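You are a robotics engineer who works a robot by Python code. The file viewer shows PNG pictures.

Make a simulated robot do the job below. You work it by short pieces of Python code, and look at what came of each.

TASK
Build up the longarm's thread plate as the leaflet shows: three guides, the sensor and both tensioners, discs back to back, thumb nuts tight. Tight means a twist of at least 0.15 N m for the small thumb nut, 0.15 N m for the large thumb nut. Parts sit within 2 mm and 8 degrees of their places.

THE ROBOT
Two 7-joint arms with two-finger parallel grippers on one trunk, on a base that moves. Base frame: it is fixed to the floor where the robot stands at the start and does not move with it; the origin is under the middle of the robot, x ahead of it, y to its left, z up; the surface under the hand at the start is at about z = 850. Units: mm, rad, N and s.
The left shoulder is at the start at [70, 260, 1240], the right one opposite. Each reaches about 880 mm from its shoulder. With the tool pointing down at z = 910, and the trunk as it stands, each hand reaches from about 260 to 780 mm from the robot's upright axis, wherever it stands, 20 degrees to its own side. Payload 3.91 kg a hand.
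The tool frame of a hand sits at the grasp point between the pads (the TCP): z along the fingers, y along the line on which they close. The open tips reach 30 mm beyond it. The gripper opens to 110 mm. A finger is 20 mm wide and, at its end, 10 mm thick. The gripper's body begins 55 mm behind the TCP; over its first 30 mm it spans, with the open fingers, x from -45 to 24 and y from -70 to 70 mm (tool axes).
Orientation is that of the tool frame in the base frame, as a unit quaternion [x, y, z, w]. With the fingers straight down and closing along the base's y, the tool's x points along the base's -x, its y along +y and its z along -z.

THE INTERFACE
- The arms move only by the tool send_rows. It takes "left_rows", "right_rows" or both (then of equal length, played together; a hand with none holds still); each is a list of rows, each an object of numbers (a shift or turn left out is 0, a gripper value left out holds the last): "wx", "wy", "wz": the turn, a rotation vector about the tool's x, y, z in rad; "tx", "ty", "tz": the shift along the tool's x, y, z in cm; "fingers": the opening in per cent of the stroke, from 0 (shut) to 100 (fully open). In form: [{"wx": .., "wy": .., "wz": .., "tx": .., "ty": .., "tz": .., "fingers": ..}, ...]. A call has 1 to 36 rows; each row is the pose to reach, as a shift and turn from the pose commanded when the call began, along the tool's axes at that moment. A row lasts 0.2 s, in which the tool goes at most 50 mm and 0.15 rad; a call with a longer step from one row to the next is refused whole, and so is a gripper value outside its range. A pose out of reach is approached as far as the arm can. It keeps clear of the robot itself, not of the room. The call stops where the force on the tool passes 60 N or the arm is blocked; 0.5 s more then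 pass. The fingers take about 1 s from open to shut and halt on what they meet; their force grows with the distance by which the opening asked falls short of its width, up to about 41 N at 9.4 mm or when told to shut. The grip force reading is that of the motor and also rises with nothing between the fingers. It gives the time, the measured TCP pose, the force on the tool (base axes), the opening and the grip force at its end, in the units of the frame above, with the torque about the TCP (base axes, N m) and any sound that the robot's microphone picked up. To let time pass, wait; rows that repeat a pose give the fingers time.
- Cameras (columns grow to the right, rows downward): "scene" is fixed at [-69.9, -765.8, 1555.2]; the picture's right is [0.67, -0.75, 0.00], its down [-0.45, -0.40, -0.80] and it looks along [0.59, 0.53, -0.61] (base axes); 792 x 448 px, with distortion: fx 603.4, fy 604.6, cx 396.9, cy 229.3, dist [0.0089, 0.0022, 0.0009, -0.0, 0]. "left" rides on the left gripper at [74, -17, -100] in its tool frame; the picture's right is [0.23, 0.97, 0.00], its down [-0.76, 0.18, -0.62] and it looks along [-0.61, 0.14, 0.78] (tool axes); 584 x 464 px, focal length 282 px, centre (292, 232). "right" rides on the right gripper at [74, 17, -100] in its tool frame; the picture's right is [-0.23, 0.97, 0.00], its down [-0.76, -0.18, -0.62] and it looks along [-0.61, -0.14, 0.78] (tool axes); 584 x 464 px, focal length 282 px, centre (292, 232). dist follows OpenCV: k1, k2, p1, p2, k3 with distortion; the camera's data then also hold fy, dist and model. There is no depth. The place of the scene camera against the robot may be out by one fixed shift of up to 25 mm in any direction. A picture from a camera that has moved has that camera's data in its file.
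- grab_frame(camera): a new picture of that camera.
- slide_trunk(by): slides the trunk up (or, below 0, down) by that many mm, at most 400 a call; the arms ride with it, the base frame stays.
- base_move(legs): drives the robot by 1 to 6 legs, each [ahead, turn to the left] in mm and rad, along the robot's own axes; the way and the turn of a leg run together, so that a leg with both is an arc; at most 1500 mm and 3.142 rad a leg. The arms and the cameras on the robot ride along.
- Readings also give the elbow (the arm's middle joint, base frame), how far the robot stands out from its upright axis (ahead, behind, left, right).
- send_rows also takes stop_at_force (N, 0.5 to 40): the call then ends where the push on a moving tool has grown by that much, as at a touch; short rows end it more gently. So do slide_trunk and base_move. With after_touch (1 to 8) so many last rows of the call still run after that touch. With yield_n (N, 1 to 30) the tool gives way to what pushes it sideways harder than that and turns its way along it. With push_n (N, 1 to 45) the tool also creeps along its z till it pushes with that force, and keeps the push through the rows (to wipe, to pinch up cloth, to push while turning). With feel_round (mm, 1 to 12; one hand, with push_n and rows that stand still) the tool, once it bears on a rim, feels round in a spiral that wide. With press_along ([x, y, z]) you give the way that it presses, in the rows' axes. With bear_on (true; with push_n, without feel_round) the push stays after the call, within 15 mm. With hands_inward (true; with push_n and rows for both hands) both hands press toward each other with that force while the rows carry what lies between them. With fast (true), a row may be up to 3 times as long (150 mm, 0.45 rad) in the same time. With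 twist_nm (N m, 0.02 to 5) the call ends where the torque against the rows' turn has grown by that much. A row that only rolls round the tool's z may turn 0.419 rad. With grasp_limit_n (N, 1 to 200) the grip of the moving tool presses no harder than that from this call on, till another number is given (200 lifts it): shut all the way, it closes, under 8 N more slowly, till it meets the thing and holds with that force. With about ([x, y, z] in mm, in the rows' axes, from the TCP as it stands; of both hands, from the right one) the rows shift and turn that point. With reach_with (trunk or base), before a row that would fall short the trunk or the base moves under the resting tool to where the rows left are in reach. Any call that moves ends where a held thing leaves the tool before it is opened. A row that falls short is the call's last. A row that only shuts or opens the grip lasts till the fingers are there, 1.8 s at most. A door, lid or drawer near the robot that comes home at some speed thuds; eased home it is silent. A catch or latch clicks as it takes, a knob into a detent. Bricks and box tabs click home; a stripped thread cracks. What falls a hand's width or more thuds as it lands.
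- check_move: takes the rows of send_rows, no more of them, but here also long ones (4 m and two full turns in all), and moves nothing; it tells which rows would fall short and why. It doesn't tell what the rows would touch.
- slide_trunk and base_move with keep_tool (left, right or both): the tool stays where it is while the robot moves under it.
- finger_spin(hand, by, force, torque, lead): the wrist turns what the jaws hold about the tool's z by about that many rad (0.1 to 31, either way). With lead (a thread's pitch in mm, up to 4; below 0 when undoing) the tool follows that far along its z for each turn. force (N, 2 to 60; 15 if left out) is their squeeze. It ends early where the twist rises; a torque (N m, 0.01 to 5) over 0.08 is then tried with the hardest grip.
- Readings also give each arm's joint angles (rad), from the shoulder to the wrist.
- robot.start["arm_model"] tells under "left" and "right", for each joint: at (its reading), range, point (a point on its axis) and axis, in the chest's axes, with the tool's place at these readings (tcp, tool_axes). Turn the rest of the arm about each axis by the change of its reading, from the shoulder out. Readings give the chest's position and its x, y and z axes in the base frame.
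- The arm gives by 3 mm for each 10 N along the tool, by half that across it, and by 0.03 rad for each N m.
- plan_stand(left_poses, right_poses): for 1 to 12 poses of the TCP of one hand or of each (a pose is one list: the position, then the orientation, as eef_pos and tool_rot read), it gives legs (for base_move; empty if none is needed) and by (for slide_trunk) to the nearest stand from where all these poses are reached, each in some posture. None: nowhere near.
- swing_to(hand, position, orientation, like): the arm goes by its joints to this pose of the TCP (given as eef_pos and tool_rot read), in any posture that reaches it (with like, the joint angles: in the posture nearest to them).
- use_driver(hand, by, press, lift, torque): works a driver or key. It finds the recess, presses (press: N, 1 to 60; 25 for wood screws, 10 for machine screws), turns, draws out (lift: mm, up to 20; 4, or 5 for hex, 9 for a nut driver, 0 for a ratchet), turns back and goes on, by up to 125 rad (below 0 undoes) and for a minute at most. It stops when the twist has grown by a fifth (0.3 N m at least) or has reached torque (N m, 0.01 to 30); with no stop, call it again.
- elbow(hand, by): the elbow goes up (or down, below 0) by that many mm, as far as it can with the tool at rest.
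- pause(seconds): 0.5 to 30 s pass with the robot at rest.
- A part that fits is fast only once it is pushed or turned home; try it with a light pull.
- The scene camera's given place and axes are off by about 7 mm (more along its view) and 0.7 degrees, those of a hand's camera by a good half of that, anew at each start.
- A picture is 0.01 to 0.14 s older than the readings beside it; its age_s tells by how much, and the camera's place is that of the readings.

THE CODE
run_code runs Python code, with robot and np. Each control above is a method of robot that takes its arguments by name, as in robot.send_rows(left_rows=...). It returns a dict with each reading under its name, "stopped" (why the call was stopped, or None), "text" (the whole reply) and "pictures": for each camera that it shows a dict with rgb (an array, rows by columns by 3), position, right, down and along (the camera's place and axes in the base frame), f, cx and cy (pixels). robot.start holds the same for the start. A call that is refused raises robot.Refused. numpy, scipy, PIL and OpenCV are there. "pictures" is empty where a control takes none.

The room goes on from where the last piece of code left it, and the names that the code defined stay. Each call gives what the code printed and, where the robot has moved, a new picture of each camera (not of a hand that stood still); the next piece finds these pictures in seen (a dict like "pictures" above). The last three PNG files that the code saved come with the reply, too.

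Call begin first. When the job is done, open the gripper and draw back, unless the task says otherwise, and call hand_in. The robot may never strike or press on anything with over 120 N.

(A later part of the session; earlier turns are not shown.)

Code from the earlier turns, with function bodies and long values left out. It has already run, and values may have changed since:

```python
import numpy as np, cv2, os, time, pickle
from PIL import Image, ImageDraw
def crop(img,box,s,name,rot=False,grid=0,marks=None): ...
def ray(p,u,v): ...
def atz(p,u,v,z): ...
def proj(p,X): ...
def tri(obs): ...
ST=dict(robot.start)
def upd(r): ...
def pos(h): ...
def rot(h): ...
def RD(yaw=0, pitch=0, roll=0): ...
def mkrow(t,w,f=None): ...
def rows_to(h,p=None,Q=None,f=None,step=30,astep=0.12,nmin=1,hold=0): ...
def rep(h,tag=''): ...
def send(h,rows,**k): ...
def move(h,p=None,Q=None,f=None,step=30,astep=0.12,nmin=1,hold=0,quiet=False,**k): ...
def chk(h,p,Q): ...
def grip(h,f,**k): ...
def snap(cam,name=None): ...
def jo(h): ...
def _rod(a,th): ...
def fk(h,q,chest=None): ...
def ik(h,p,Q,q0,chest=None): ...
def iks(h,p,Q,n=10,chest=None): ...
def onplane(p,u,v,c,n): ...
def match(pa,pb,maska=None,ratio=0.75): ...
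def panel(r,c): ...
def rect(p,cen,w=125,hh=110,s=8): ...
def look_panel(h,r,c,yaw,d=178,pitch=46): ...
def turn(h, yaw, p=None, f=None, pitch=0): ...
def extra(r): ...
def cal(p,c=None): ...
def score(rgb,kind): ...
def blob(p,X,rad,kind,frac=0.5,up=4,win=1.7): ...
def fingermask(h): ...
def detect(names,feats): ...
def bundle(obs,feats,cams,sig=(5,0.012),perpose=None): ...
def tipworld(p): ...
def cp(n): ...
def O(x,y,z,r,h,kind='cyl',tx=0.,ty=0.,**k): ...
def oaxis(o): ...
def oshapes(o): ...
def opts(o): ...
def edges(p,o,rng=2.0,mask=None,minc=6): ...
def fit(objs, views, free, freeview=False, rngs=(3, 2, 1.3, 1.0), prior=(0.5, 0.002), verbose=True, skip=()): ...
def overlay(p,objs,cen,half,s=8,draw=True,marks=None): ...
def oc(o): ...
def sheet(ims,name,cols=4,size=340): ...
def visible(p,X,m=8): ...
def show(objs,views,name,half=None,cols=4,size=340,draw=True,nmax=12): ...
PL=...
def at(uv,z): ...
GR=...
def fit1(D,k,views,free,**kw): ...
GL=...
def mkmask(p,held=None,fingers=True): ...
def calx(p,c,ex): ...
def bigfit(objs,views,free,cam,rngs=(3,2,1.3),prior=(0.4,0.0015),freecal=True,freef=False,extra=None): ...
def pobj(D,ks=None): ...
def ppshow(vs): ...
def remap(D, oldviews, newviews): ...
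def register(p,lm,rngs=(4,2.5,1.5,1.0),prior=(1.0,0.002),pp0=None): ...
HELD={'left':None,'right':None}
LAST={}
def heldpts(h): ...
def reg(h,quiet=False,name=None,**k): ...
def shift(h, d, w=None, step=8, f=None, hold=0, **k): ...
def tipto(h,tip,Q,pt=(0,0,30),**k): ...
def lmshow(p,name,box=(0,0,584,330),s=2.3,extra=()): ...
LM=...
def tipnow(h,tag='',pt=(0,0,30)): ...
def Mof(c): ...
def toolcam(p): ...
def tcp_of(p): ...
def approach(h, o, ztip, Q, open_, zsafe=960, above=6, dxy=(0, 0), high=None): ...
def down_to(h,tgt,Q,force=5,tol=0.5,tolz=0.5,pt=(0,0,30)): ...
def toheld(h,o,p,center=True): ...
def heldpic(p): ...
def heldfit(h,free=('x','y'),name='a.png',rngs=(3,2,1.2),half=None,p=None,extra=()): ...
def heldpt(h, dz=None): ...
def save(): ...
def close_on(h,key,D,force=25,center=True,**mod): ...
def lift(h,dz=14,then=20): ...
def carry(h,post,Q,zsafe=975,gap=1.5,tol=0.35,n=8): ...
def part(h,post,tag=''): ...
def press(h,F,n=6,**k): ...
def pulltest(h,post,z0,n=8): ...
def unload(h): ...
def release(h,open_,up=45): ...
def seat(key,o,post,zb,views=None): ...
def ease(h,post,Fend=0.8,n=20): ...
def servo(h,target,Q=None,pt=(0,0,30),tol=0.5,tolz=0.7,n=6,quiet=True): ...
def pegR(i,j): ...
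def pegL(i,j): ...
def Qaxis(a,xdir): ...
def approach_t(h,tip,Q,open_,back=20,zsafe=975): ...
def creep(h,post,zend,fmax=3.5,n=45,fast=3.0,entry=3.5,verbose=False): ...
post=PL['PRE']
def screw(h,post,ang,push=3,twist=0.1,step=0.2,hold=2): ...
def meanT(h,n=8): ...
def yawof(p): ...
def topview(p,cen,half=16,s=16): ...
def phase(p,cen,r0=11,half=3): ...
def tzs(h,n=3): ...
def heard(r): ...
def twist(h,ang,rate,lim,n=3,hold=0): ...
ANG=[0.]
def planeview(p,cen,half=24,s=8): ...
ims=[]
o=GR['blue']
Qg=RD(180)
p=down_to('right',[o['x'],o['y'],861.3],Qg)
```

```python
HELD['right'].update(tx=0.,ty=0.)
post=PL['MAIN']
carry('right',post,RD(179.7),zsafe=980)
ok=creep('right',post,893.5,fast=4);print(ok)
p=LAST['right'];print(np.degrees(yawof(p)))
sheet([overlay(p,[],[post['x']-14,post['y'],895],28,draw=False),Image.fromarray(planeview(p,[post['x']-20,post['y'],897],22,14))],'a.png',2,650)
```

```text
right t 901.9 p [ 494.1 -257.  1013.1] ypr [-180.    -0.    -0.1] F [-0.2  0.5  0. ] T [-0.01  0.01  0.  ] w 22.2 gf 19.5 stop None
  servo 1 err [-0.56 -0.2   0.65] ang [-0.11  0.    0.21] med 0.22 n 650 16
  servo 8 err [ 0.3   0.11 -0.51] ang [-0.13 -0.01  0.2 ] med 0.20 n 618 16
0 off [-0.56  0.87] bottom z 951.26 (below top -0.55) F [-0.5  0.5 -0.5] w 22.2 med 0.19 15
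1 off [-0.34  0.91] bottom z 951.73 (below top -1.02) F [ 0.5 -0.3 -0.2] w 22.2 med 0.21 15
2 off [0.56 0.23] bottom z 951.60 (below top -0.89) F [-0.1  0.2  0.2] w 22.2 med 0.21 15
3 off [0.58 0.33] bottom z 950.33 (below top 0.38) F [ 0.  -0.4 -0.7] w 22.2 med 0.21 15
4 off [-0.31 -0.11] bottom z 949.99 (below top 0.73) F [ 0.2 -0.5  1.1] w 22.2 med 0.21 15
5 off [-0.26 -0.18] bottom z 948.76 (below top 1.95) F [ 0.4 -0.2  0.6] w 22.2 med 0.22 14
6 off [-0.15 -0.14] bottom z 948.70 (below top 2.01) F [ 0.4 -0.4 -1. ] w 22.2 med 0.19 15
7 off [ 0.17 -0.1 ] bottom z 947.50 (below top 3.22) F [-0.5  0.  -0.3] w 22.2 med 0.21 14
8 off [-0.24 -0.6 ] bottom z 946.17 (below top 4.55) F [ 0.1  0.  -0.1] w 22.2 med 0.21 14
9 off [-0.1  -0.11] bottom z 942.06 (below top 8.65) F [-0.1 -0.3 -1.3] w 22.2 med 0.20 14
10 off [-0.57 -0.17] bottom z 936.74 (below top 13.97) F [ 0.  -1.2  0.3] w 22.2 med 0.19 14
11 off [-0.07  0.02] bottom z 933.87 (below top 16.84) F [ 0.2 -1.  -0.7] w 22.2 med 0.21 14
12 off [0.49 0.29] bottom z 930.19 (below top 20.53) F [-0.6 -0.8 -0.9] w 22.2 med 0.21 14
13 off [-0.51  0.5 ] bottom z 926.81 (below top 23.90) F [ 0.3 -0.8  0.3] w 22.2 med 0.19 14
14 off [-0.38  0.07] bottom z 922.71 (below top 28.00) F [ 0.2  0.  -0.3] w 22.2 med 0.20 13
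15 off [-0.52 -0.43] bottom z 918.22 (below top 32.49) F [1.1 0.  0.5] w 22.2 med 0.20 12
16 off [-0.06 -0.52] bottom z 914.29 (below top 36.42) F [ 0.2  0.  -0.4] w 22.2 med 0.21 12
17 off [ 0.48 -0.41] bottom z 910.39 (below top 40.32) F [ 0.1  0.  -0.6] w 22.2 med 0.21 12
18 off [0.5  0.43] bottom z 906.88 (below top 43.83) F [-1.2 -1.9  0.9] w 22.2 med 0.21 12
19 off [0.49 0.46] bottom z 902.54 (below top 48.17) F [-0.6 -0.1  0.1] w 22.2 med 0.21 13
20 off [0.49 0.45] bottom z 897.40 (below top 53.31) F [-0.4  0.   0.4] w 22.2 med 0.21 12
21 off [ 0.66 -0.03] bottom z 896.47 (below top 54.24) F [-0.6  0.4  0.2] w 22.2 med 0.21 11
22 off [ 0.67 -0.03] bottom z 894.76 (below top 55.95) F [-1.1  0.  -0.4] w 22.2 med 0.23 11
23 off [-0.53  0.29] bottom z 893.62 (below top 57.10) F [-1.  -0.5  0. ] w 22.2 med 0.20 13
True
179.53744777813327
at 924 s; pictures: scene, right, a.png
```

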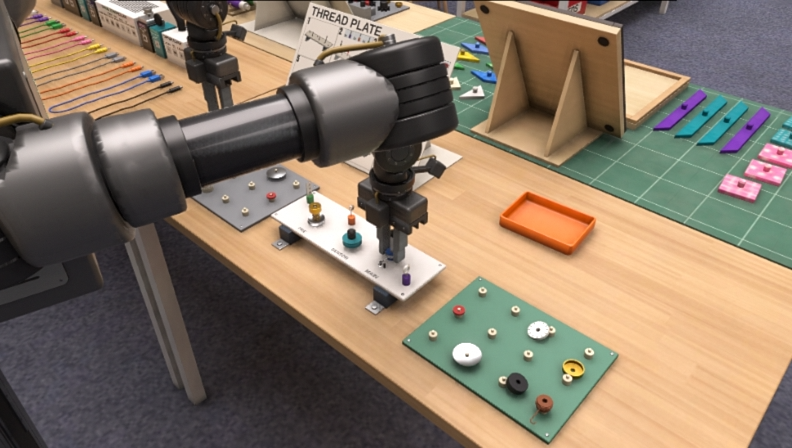

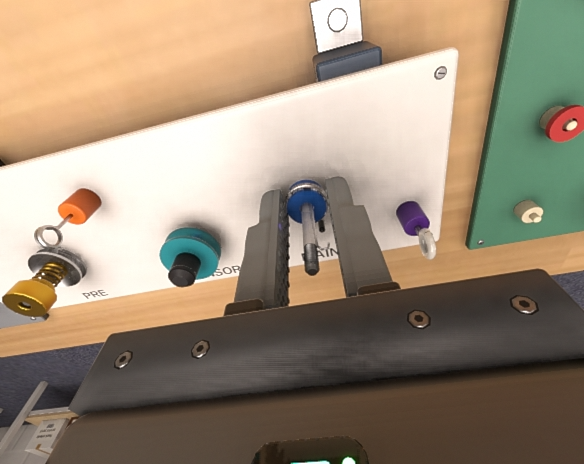

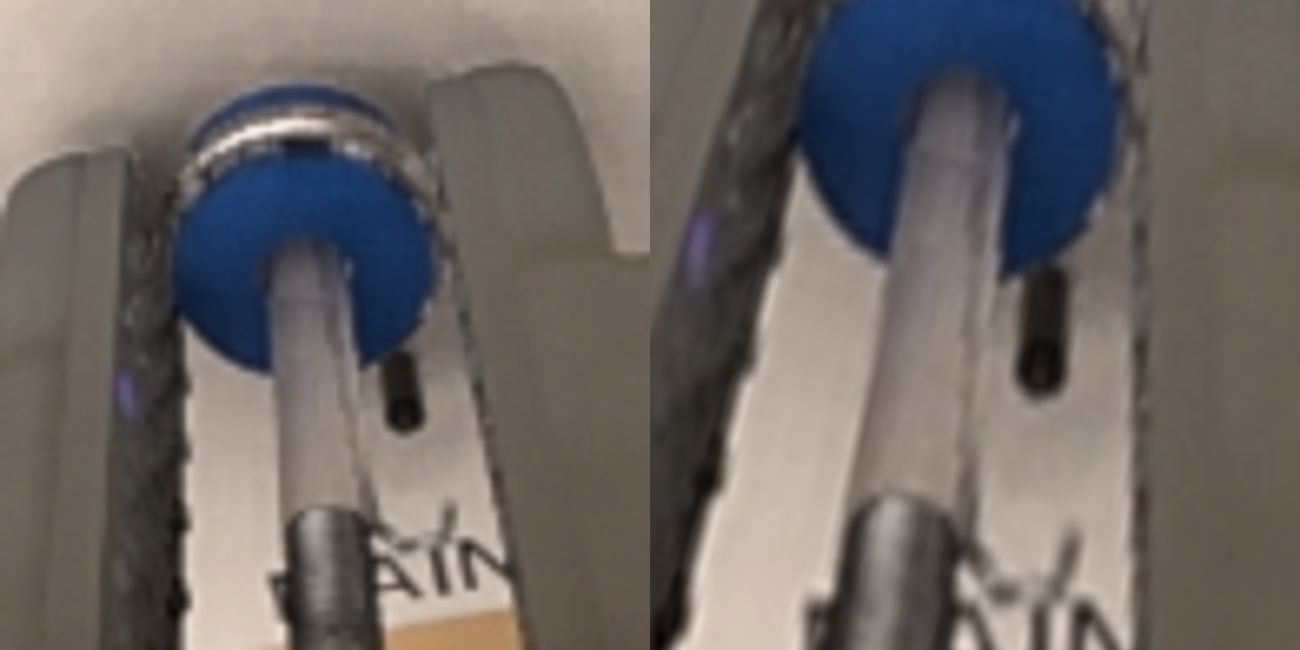

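```python
ok=creep('right',post,888.2,fast=1.2);print(ok)
r=press('right',4);b,F=part('right',post,'pressed')
if b[2]<889:
    release('right',34,70)
    LM['blue']=O(post['x'],post['y'],900.1,10.1,0,'ring');LM['MAIN']=dict(PL['MAIN'],h=46)
    turn('right',-120,[490,-259,1000]);p=reg('right')
    sheet([overlay(p,[],[post['x']-14,post['y'],895],32,draw=False),Image.fromarray(planeview(p,[post['x']-14,post['y'],893.1],28,11))],'a.png',2,650)
```

```text
0 off [-0.37  0.26] bottom z 892.50 (below top 58.21) F [ 0.   0.3 -0.3] w 22.2 med 0.21 12
1 off [-0.51 -0.36] bottom z 891.12 (below top 59.60) F [ 0.1 -0.2  0. ] w 22.2 med 0.22 13
2 off [0.4  0.41] bottom z 889.90 (below top 60.81) F [ 0.  -0.7 -0.3] w 22.2 med 0.21 11
3 off [ 0.03 -0.13] bottom z 889.74 (below top 60.98) F [-0.1 -0.6  0.1] w 22.2 med 0.20 11
4 off [-0.   -0.14] bottom z 888.45 (below top 62.26) F [0.5 0.8 0.7] w 22.2 med 0.21 11
True
pressed off [-0.25 -0.48] bottom z 887.91 (below top 62.80) F [-0.3 -0.5  5.5] w 22.2 med 0.20 12
 right t 935.0 p [ 490.1 -258.8 1001.7] ypr [-120.2    0.1   -0.1] F [-0.1  0.5  0.5] T [ 0.   -0.01  0.  ] w 34.3 gf 0.1 stop None
reg tip [ 488.94 -259.44  971.56] corr [-1.11 -0.61 -0.14] tilt [-0.13  0.01] med 0.23 n 490 14
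at 935 s; pictures: scene, right, a.png
```

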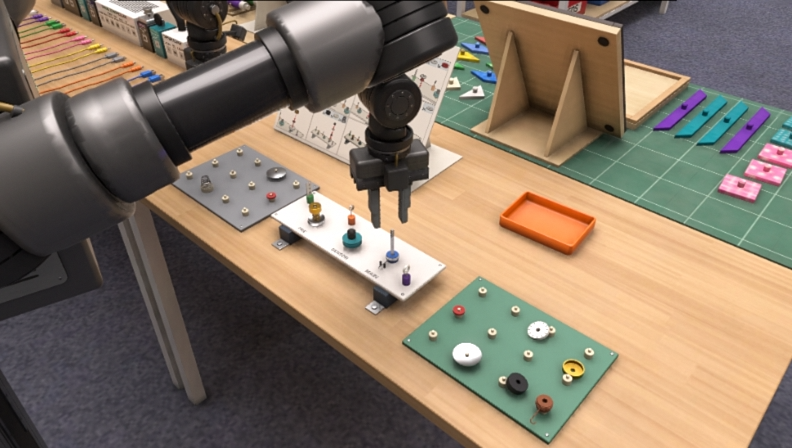

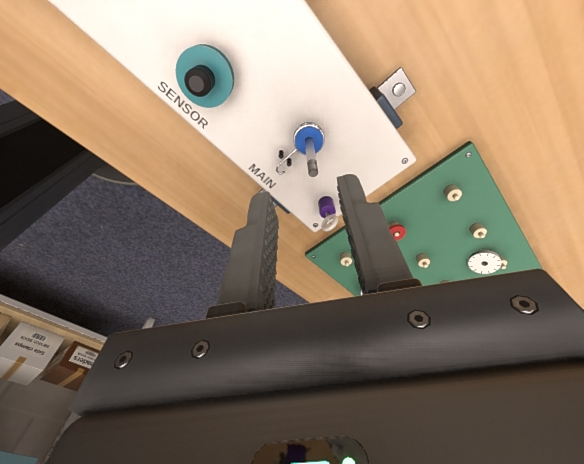

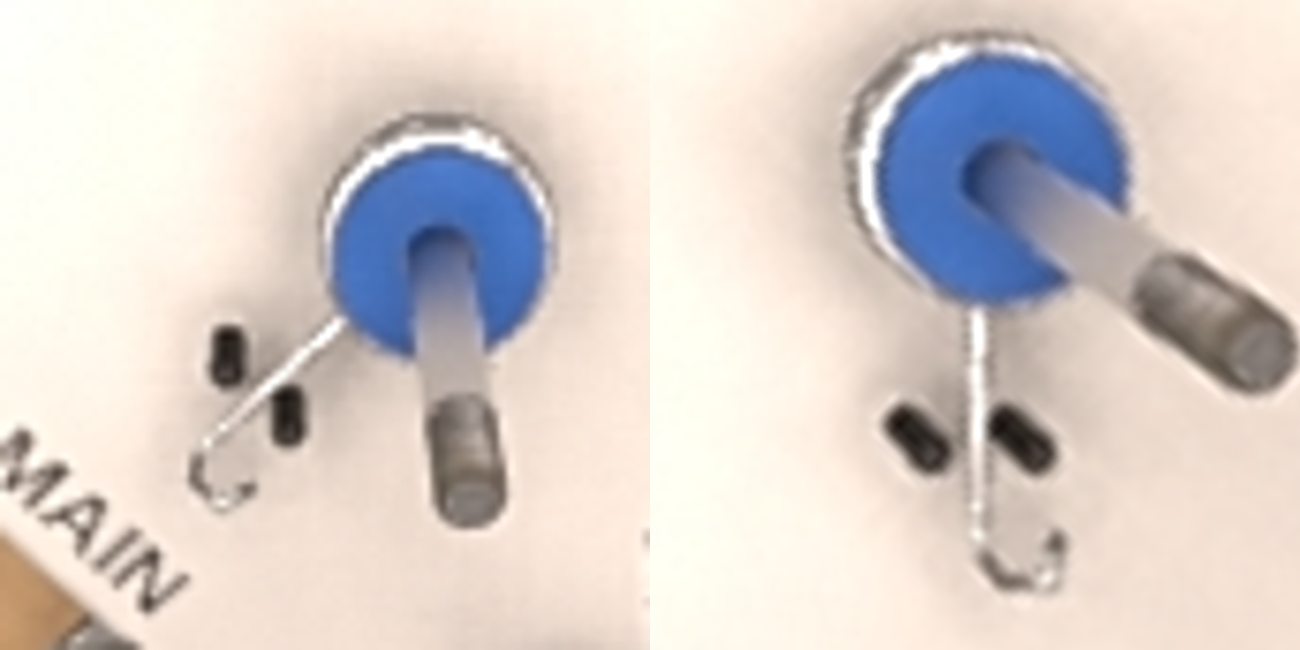

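```python
o=GR['feltC'];Qg=RD(180)
approach('right',o,868,Qg,30,zsafe=980,high=884)
p=down_to('right',[o['x'],o['y'],867.8],Qg)
if p is not None:
    close_on('right','feltC',GR,16)
    lift('right',12,25)
    HELD['right'].update(tx=0.,ty=0.)
    heldfit('right',free=('x','y'),rngs=(1.5,1));print(heldpt('right'))
```

```text
right t 937.9 p [ 493.4 -407.  1009.3] ypr [-179.8    0.1   -0.5] F [ 0.7 -0.5  0.5] T [-0.04  0.    0.02] w 29.9 gf 0.0 stop None
  servo 2 err [ 0.02  0.37 -0.11] ang [ 0.17 -0.26  0.18] med 0.23 n 744 16
  servo 1 err [-0.17  0.26 -0.21] ang [ 0.15 -0.27  0.2 ] med 0.23 n 676 16
closed right t 944.5 p [ 492.9 -404.4  898.6] ypr [179.8   0.3   0.3] F [-0.5  0.4  0.2] T [ 0.01 -0.02 -0.05] w 17.8 gf 15.5 stop None
reg tip [ 491.97 -405.24  868.62] corr [-0.75 -0.66  0.02] tilt [-0.28 -0.14] med 0.27 n 622 15
held as grasped {'x': np.float64(0.47), 'y': np.float64(0.14), 'z': np.float64(-27.36), 'tx': np.float64(0.0), 'ty': np.float64(0.0)}
lifted right t 945.9 p [ 493.  -404.1  910.9] ypr [179.8   0.2   0.3] F [ 1.  -0.2  0.2] T [0.01 0.01 0.04] w 17.8 gf 16.2 stop None
held    x=0.39 y=0.14 | n 36 med|r| 0.10
[-0.39  0.14 30.36]
at 947 s; pictures: scene, right, a.png
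```

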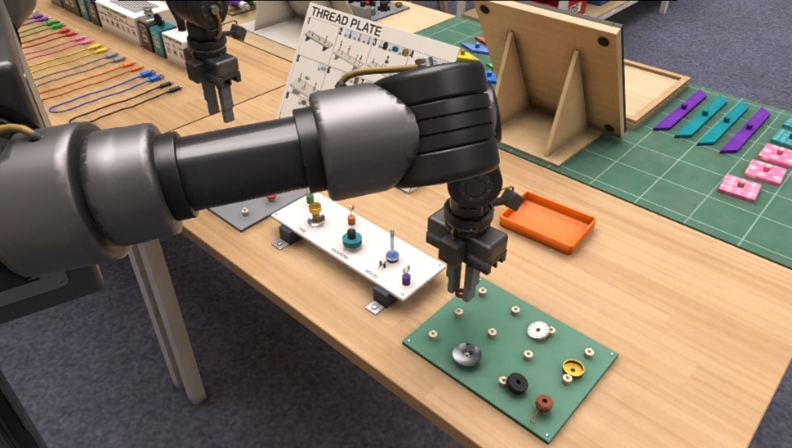

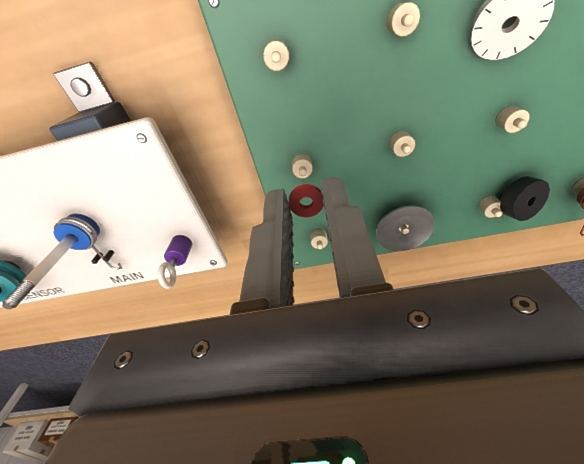

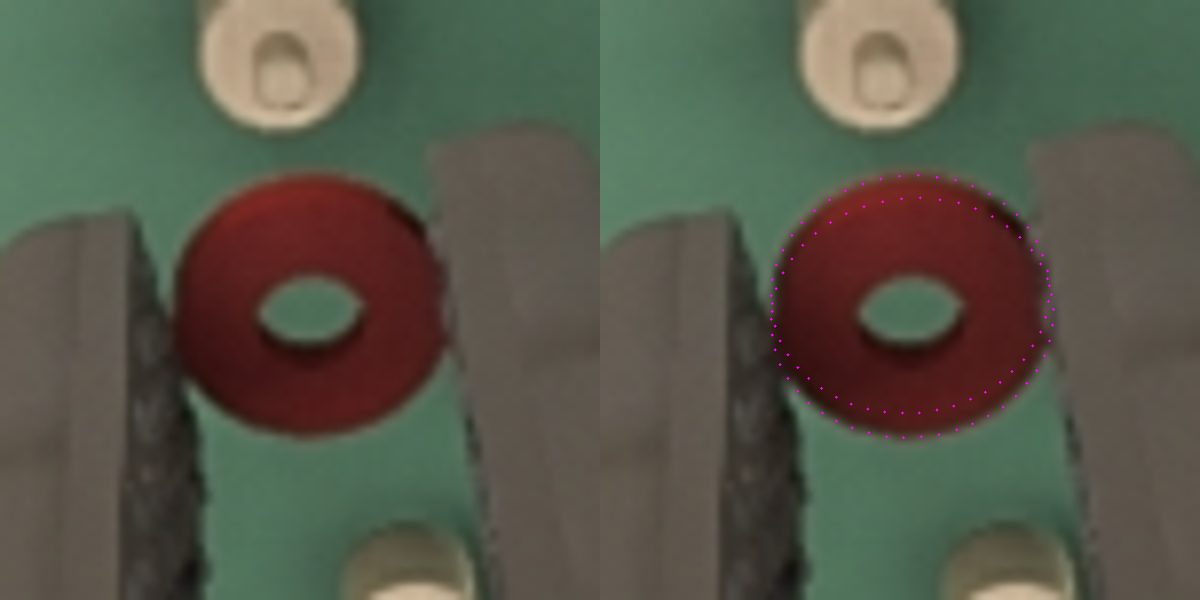

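```python
_part=part
def creep(h,post,zend,fmax=3.5,n=60,fast=3.0,entry=3.5):
    log=[]
    def done(v):
        print('creep',v,'steps',len(log),'max F',np.abs(np.array(log)).max(0) if log else 0);part(h,post,'end');return v
    for i in range(n):
        p=LAST[h];b=p['T']+p['Q'].apply(heldpt(h));e=np.array([post['x'],post['y']])-b[:2]
        if b[2]<zend+0.3: return done(True)
        F=np.array(ST[h+'_wrist_force'])
        step=1.0 if b[2]>post['z']-entry else min(fast,max(1.0,(b[2]-zend)/2))
        if b[2]>post['z']-0.5 and np.linalg.norm(e)>0.65 and i<12: step=0.0
        lat=0.5*e+0.1*np.where(abs(F[:2])>1.2,F[:2],0)
        r=shift(h,[*lat,-min(step,b[2]-zend+0.2)],step=1.5,hold=1);extra(r);reg(h,quiet=True);F=np.array(ST[h+'_wrist_force']);log.append(F)
        if F[2]>fmax or np.hypot(*F[:2])>7 or r['stopped']: return done(False)
    return done(False)
LM['pR10']=pegR(1,0)
post=PL['MAIN']
carry('right',post,RD(179.7),zsafe=980)
ok=creep('right',post,900.7,fast=4,fmax=2.5)
heldfit('right',free=(),name='b.png')
b,F=part('right',post)
if b[2]<901.6:
    release('right',32,65)
    LM.pop('blue');LM['feltC']=O(post['x'],post['y'],903.1,9.45,0,'ring');LM['MAIN']=dict(PL['MAIN'],h=42)
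    p=reg('right');lmshow(p,'a.png',box=(150,50,450,250),s=4)
```

```text
right t 950.0 p [ 495.4 -259.9 1010.2] ypr [179.9  -0.2  -0.1] F [-0.7 -0.8  0.5] T [0.04 0.01 0.02] w 17.8 gf 15.1 stop None
  servo 1 err [-0.15 -0.59 -1.38] ang [-0.01  0.24 -0.13] med 0.23 n 676 18
  servo 6 err [ 0.07  0.26 -0.45] ang [-0.03  0.2  -0.13] med 0.24 n 628 16
creep True steps 21 max F [1.1 0.8 1.3]
end off [ 0.08 -0.26] bottom z 900.26 (below top 50.45) F [-0.1 -0.7  1.1] w 17.8 med 0.25 13
 off [ 0.07 -0.26] bottom z 900.25 (below top 50.47) F [-0.1 -0.7  1.1] w 17.8 med 0.26 13
reg tip [ 496.88 -259.6   965.5 ] corr [-0.38 -0.9  -0.  ] tilt [0.24 0.  ] med 0.23 n 702 18
at 975 s; pictures: scene, right, b.png, a.png
```

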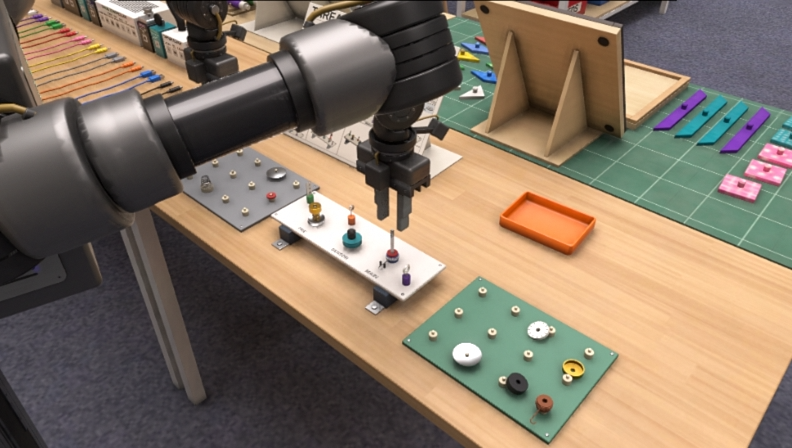

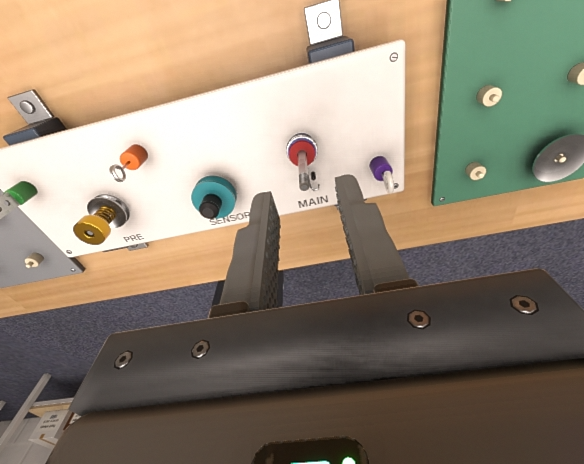

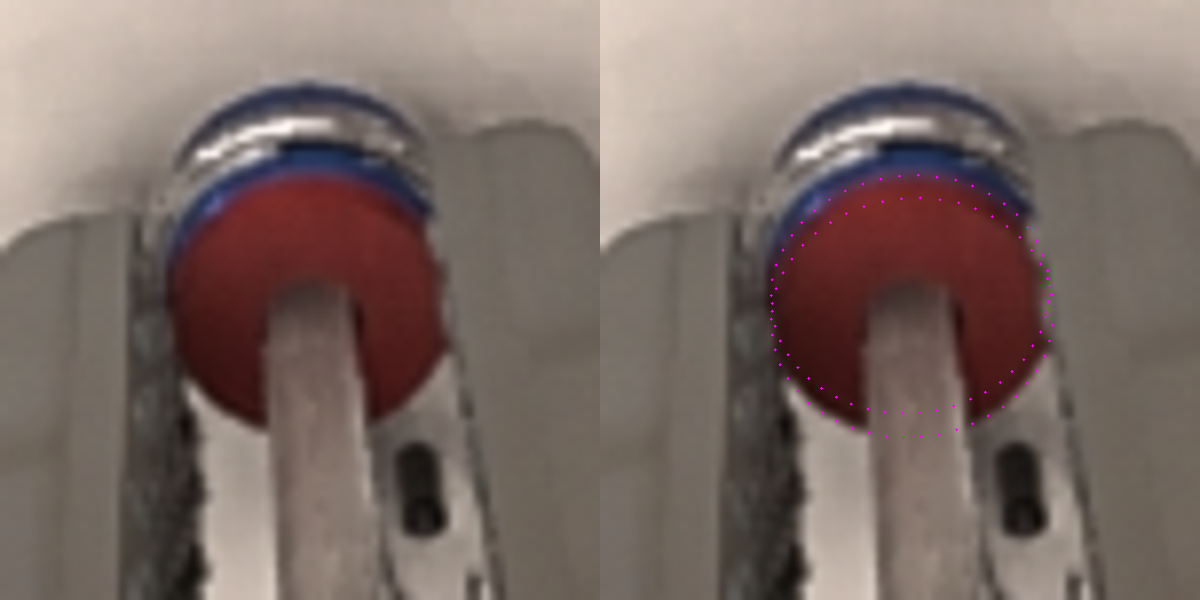

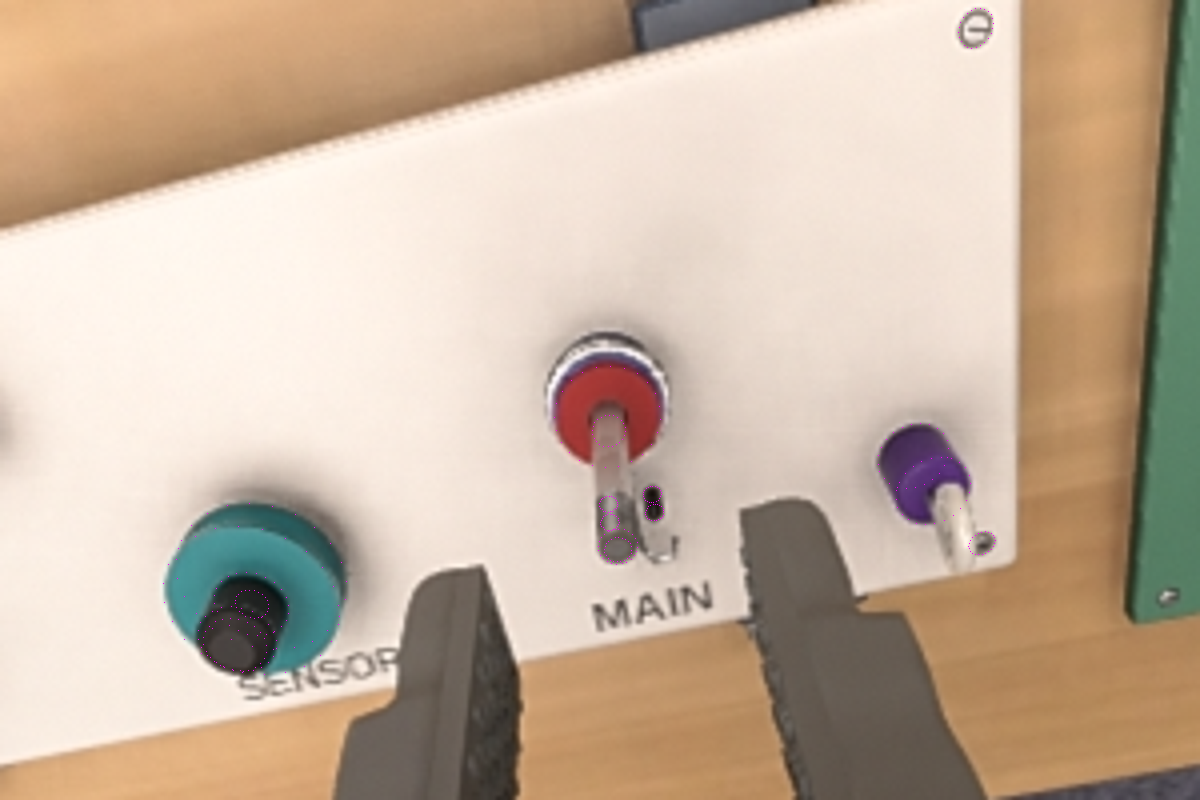

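```python
shift('right',[0,0,40],step=15);move('right',[500,-470,1060],RD(180));save()
o=GL['ldisc1'];o.update(tx=0.,ty=0.);Qg=RD(180)
approach('left',o,864,Qg,54,zsafe=975,high=882)
p=down_to('left',[o['x'],o['y'],864.0],Qg)
lmshow(LAST['left'],'b.png')
if p is not None:
    close_on('left','ldisc1',GL,24)
    lift('left',13,25)
    heldfit('left',free=('x','y','tx','ty'),rngs=(2,1.3,1));print(heldpt('left'))
```

```text
right t 978.1 p [ 498.9 -471.1 1062.5] ypr [179.9  -0.1  -0.1] F [-0.2 -0.4  0.5] T [-0.01  0.   -0.02] w 31.9 gf 0.1 stop None
 left t 980.1 p [ 558.6  128.3 1005.8] ypr [-179.9   -0.1   -0.1] F [-0.2  0.2  1.1] T [0.01 0.02 0.01] w 54.2 gf 0.0 stop None
  servo 1 err [-0.55 -0.33 -0.06] ang [ 0.51 -0.03 -0.06] med 0.17 n 363 8
  servo 4 err [ 0.62 -0.1  -0.14] ang [ 0.54 -0.04 -0.07] med 0.19 n 289 7
closed left t 987.4 p [557.7 127.8 896.2] ypr [-179.9    0.1    0.5] F [ 0.1  0.3 -0.4] T [0.   0.04 0.02] w 41.0 gf 24.1 stop None
reg tip [557.7  126.25 864.89] corr [ 0.06 -1.31 -1.31] tilt [-0.11 -0.53] med 0.18 n 253 6
held as grasped {'x': np.float64(-0.1), 'y': np.float64(-0.03), 'z': np.float64(-28.44), 'tx': np.float64(0.0), 'ty': np.float64(0.01)}
lifted left t 989.2 p [555.2 127.1 906.8] ypr [180.    0.1   0.5] F [0.2 0.  0.1] T [-0.01 -0.02  0.01] w 41.0 gf 24.1 stop None
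held    x=-0.04 y=0.21 tx=0.003 ty=0.002 | n 45 med|r| 0.16
[ 0.04  0.21 28.44]
at 990 s; pictures: scene, right, left, b.png, a.png
```

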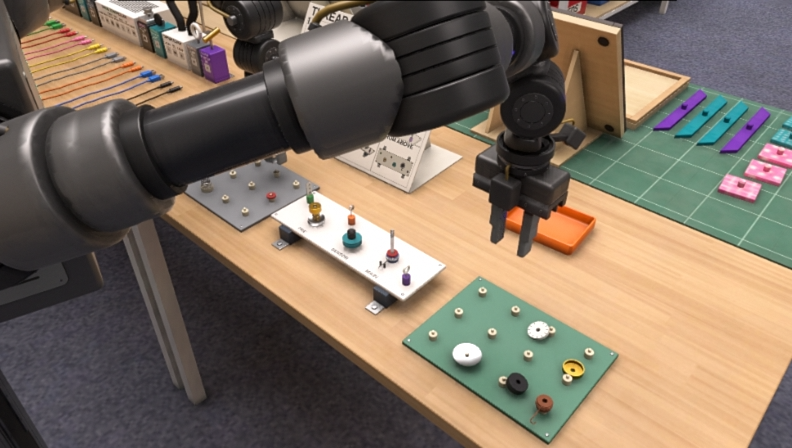

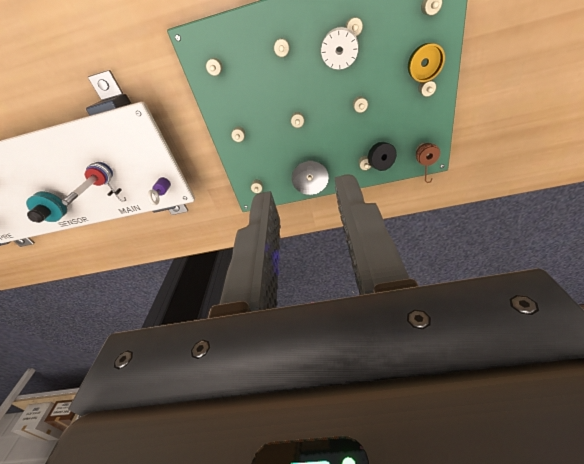

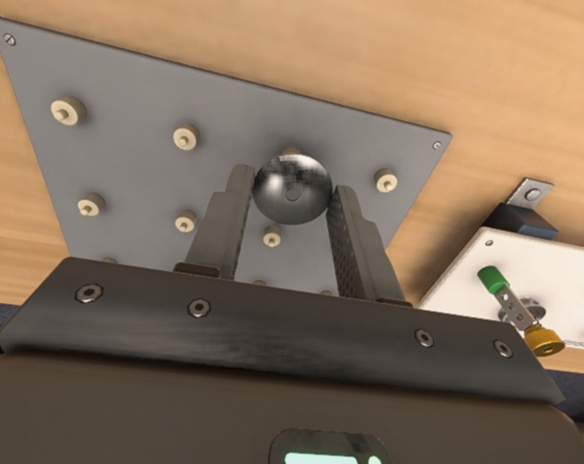

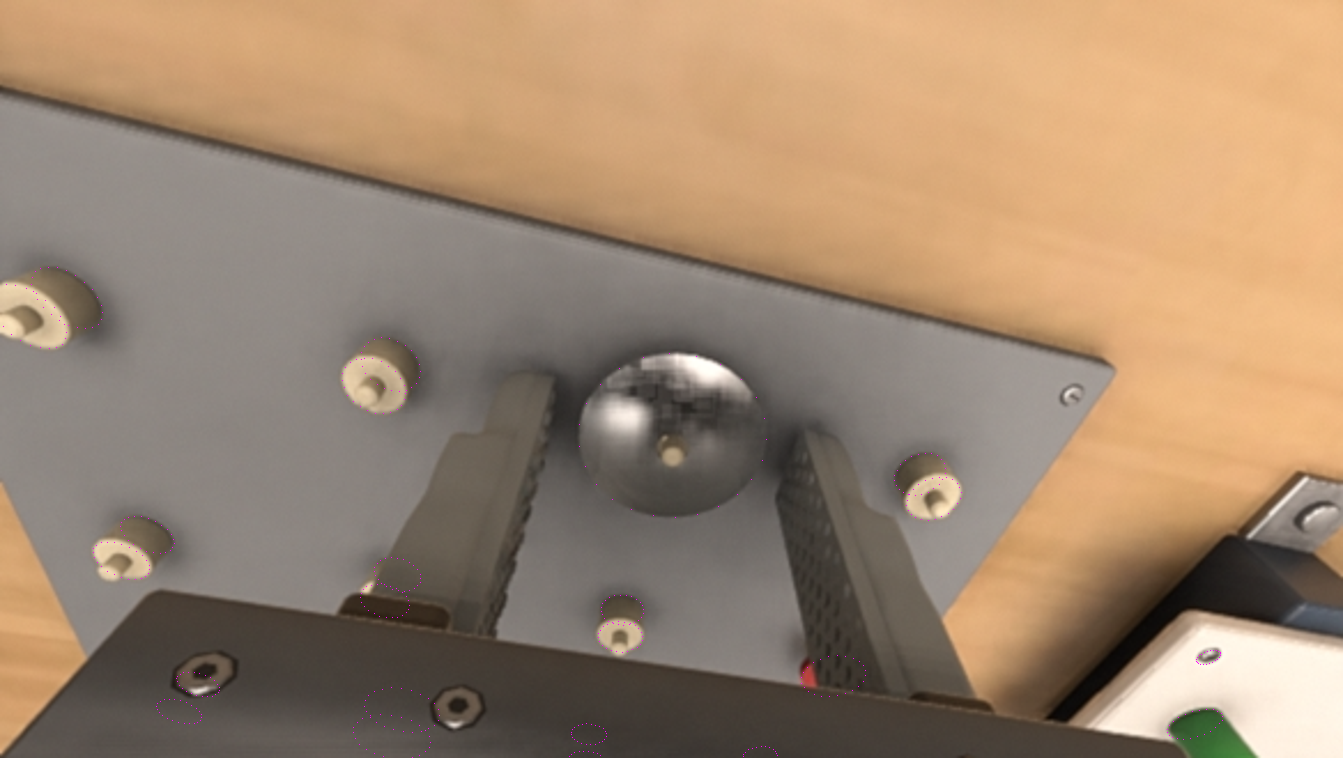

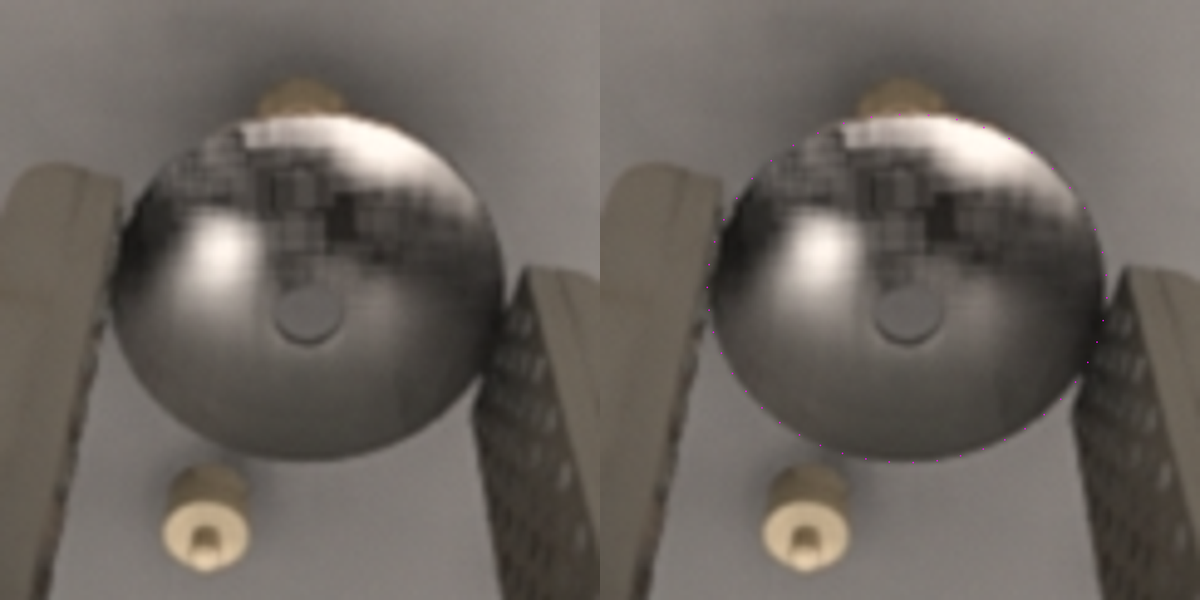

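```python
HELD['left'].update(tx=0.,ty=0.);LM['pL21']=pegL(2,1)
shift('left',[0,0,80],step=12)
r=upd(robot.base_move(legs=[[0,np.radians(-6)]]));extra(r);print(ST['robot x, y, heading']);rep('left');rep('right')
p=reg('left',rngs=(6,4,2.5,1.5,1),prior=(2,0.003))
move('left',[510,-80,1012],RD(175),step=20)
post=PL['MAIN']
carry('left',post,RD(175),zsafe=980,gap=0.5);print(jo('left'))
heldfit('left',free=(),name='b.png')
ok=creep('left',post,902.6,entry=5,fast=3.5,fmax=2.5)
heldfit('left',free=(),name='a.png')
```

```text
[1.9, -2.4, -0.398]
 left t 993.6 p [ 566.8   68.8 1012.5] ypr [173.9   0.1   0.1] F [-0.3  0.   0.5] T [-0.02 -0.01  0.  ] w 41.0 gf 24.5 stop None
 right t 993.6 p [ 448.  -521.1 1062.8] ypr [174.   -0.2  -0.1] F [-0.6 -0.4 -0.4] T [0.03 0.   0.  ] w 31.9 gf 0.1 stop None
reg tip [566.97  66.76 981.63] corr [ 0.23 -1.99 -0.87] tilt [-0.1  -0.01] med 0.18 n 608 15
 left t 995.7 p [ 510.7  -79.  1007.9] ypr [175.2  -0.2   0.2] F [0.  0.1 0.2] T [0.   0.01 0.  ] w 41.0 gf 24.2 stop None
 left t 997.6 p [ 494.3 -260.2 1014.2] ypr [175.1   0.2  -0.1] F [0.1 0.1 0. ] T [-0.01  0.    0.  ] w 41.0 gf 24.8 stop None
  servo 1 err [-0.11  0.32 -0.73] ang [-0.11 -0.12 -0.1 ] med 0.28 n 667 15
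  servo 5 err [ 0.01 -0.22  0.64] ang [-0.13 -0.21 -0.07] med 0.29 n 610 14
[ 1.74 -0.23 -2.03  1.12 -1.19  0.37  0.12]
creep True steps 19 max F [3.4 0.7 1.5]
end off [ 0.03 -0.06] bottom z 902.55 (below top 48.16) F [-1.2  0.6  0.4] w 41.0 med 0.23 10
at 1017 s; pictures: scene, right, left, b.png, a.png
```

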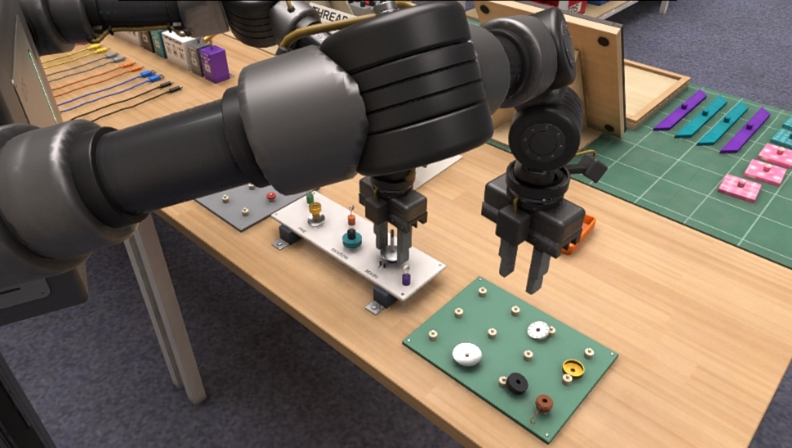

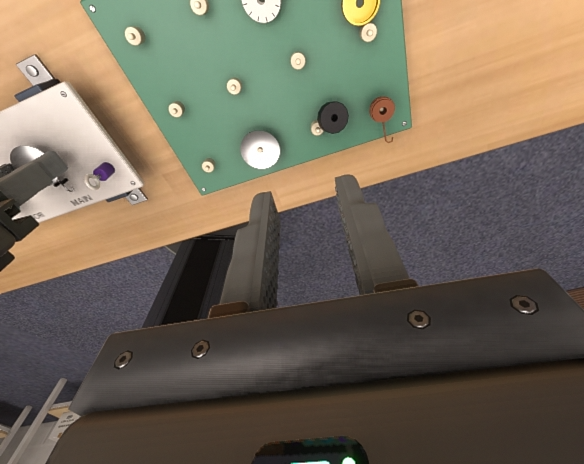

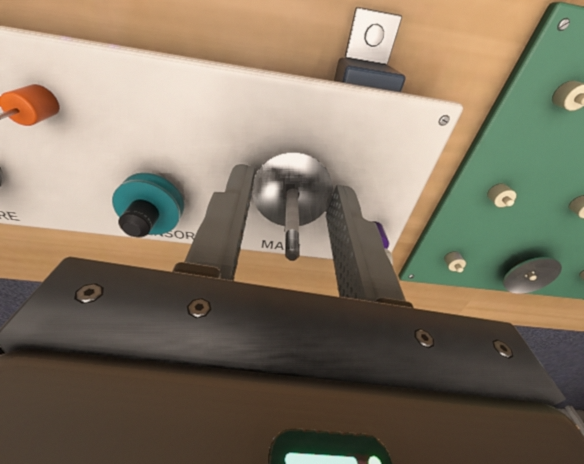

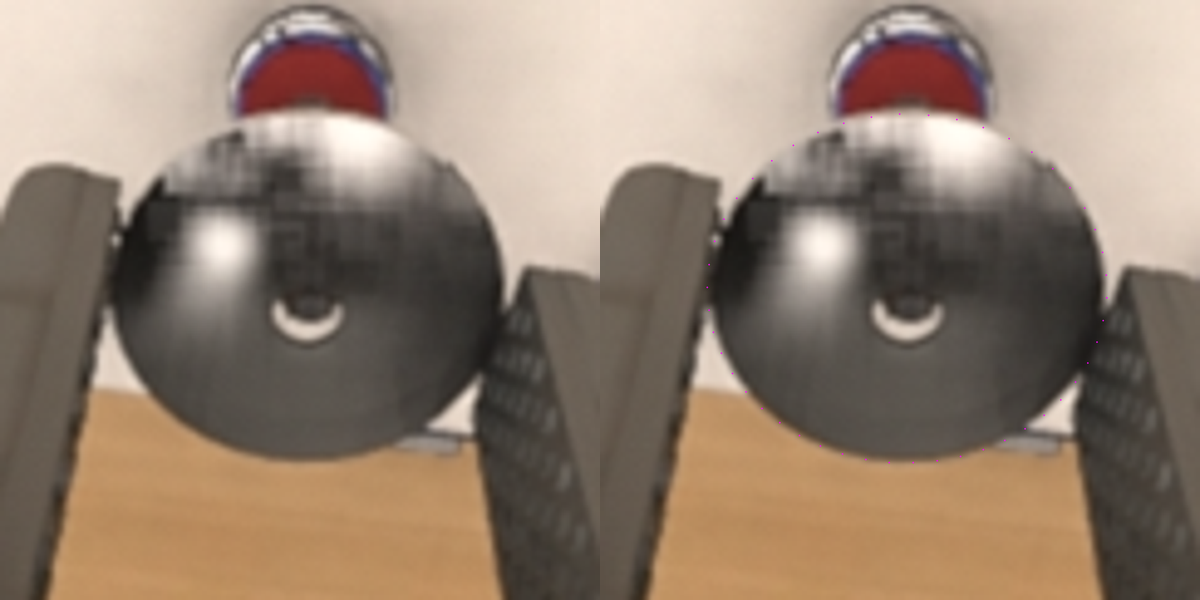

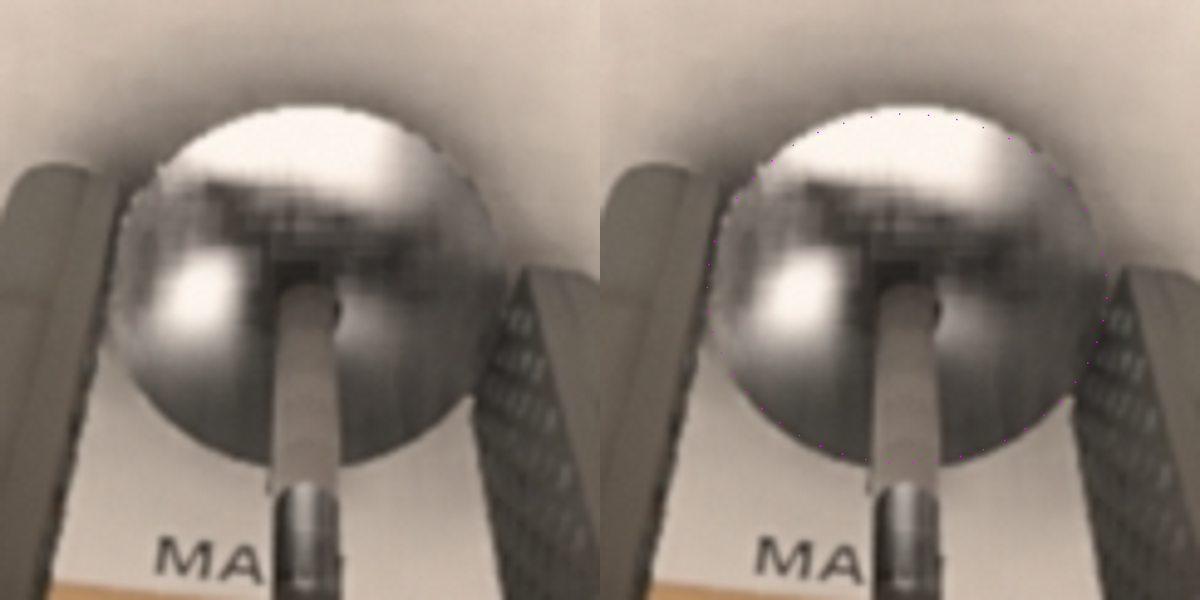

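```python
import inspect
print(pos('left'), ST['left'] if isinstance(ST,dict) and 'left' in ST else '')
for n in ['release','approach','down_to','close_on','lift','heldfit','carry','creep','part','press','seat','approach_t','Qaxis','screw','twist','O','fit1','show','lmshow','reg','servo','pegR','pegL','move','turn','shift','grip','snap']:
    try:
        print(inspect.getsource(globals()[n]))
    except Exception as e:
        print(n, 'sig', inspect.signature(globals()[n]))
```

```text
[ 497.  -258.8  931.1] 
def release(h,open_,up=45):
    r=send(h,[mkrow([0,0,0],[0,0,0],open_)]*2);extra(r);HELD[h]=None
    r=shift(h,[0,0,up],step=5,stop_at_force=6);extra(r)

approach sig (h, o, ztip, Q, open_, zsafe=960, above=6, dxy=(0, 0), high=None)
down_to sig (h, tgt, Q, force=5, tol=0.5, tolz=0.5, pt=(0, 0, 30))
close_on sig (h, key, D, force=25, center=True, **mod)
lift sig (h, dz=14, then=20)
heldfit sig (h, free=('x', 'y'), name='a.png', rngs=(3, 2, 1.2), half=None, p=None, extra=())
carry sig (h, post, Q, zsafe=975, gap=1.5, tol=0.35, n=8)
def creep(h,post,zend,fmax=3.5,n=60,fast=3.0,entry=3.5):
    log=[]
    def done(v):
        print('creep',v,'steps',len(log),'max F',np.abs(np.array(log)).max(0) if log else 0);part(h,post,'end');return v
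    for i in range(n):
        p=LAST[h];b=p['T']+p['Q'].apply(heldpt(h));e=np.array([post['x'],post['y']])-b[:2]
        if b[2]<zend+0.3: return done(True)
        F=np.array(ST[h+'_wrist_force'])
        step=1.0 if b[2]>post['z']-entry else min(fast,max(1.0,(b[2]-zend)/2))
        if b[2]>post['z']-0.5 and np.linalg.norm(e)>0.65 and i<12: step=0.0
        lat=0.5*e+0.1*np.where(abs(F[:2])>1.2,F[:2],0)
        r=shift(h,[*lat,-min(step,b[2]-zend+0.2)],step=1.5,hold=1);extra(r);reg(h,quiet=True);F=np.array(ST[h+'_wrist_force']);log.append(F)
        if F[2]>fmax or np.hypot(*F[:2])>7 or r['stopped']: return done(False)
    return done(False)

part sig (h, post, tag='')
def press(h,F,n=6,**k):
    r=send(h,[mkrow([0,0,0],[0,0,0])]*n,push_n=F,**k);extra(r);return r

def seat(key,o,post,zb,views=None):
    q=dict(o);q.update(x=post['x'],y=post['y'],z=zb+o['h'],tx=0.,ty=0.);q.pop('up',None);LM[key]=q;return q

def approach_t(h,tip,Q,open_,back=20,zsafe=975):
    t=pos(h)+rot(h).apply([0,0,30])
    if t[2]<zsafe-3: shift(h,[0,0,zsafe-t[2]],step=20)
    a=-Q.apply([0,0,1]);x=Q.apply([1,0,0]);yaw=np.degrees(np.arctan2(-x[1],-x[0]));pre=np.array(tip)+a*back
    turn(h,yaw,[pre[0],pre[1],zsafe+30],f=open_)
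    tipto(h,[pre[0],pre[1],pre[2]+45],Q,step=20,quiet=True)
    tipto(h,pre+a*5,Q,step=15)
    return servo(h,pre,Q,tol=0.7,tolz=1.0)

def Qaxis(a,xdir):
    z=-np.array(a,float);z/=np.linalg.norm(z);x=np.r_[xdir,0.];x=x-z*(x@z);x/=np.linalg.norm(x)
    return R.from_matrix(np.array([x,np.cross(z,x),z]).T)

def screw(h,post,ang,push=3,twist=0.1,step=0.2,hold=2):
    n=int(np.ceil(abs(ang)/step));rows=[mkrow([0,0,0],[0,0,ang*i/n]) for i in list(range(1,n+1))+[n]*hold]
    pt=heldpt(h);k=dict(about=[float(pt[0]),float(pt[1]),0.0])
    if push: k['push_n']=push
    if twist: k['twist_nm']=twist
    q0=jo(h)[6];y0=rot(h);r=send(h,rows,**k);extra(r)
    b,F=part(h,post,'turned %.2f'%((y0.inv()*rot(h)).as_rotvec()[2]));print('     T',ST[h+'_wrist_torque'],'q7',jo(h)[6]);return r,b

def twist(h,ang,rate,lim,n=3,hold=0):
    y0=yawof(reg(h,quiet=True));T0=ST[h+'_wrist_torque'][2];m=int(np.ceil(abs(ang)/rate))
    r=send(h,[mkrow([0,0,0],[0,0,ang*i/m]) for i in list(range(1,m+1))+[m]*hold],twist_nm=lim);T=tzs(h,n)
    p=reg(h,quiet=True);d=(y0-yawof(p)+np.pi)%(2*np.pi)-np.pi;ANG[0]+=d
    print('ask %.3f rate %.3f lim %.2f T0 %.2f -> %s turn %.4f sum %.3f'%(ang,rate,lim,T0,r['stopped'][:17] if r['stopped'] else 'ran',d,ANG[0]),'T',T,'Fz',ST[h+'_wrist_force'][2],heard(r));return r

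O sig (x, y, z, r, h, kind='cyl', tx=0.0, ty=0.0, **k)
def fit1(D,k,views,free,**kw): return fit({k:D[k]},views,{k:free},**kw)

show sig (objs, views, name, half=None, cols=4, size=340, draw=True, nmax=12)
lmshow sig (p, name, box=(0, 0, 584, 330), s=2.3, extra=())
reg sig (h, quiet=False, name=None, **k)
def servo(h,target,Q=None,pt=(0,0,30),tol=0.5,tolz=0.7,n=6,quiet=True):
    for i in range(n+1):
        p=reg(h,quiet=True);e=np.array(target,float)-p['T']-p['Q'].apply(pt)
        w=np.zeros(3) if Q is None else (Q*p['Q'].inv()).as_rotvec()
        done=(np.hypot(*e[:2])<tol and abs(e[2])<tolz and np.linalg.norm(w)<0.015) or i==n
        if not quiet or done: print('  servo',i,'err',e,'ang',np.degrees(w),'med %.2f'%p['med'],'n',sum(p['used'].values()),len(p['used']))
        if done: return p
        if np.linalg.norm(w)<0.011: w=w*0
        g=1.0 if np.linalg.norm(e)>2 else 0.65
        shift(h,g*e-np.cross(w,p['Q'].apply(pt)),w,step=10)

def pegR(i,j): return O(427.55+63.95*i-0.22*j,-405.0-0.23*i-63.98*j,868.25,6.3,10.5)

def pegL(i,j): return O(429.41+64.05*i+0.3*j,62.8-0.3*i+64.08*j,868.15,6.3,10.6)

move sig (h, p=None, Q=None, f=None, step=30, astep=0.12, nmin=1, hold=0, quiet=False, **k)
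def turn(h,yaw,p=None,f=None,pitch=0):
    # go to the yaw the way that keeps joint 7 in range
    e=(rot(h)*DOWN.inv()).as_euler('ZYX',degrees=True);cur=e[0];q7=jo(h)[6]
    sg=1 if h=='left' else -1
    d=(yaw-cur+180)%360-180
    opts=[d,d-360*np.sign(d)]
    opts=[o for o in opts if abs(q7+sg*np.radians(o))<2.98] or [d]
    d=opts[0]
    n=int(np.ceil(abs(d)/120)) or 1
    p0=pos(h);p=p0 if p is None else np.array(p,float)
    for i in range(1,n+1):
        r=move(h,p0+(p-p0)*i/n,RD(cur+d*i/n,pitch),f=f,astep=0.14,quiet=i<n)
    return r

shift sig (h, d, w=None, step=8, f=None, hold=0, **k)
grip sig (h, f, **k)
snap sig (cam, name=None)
at 1017 s; pictures: none, as the robot has not moved
```

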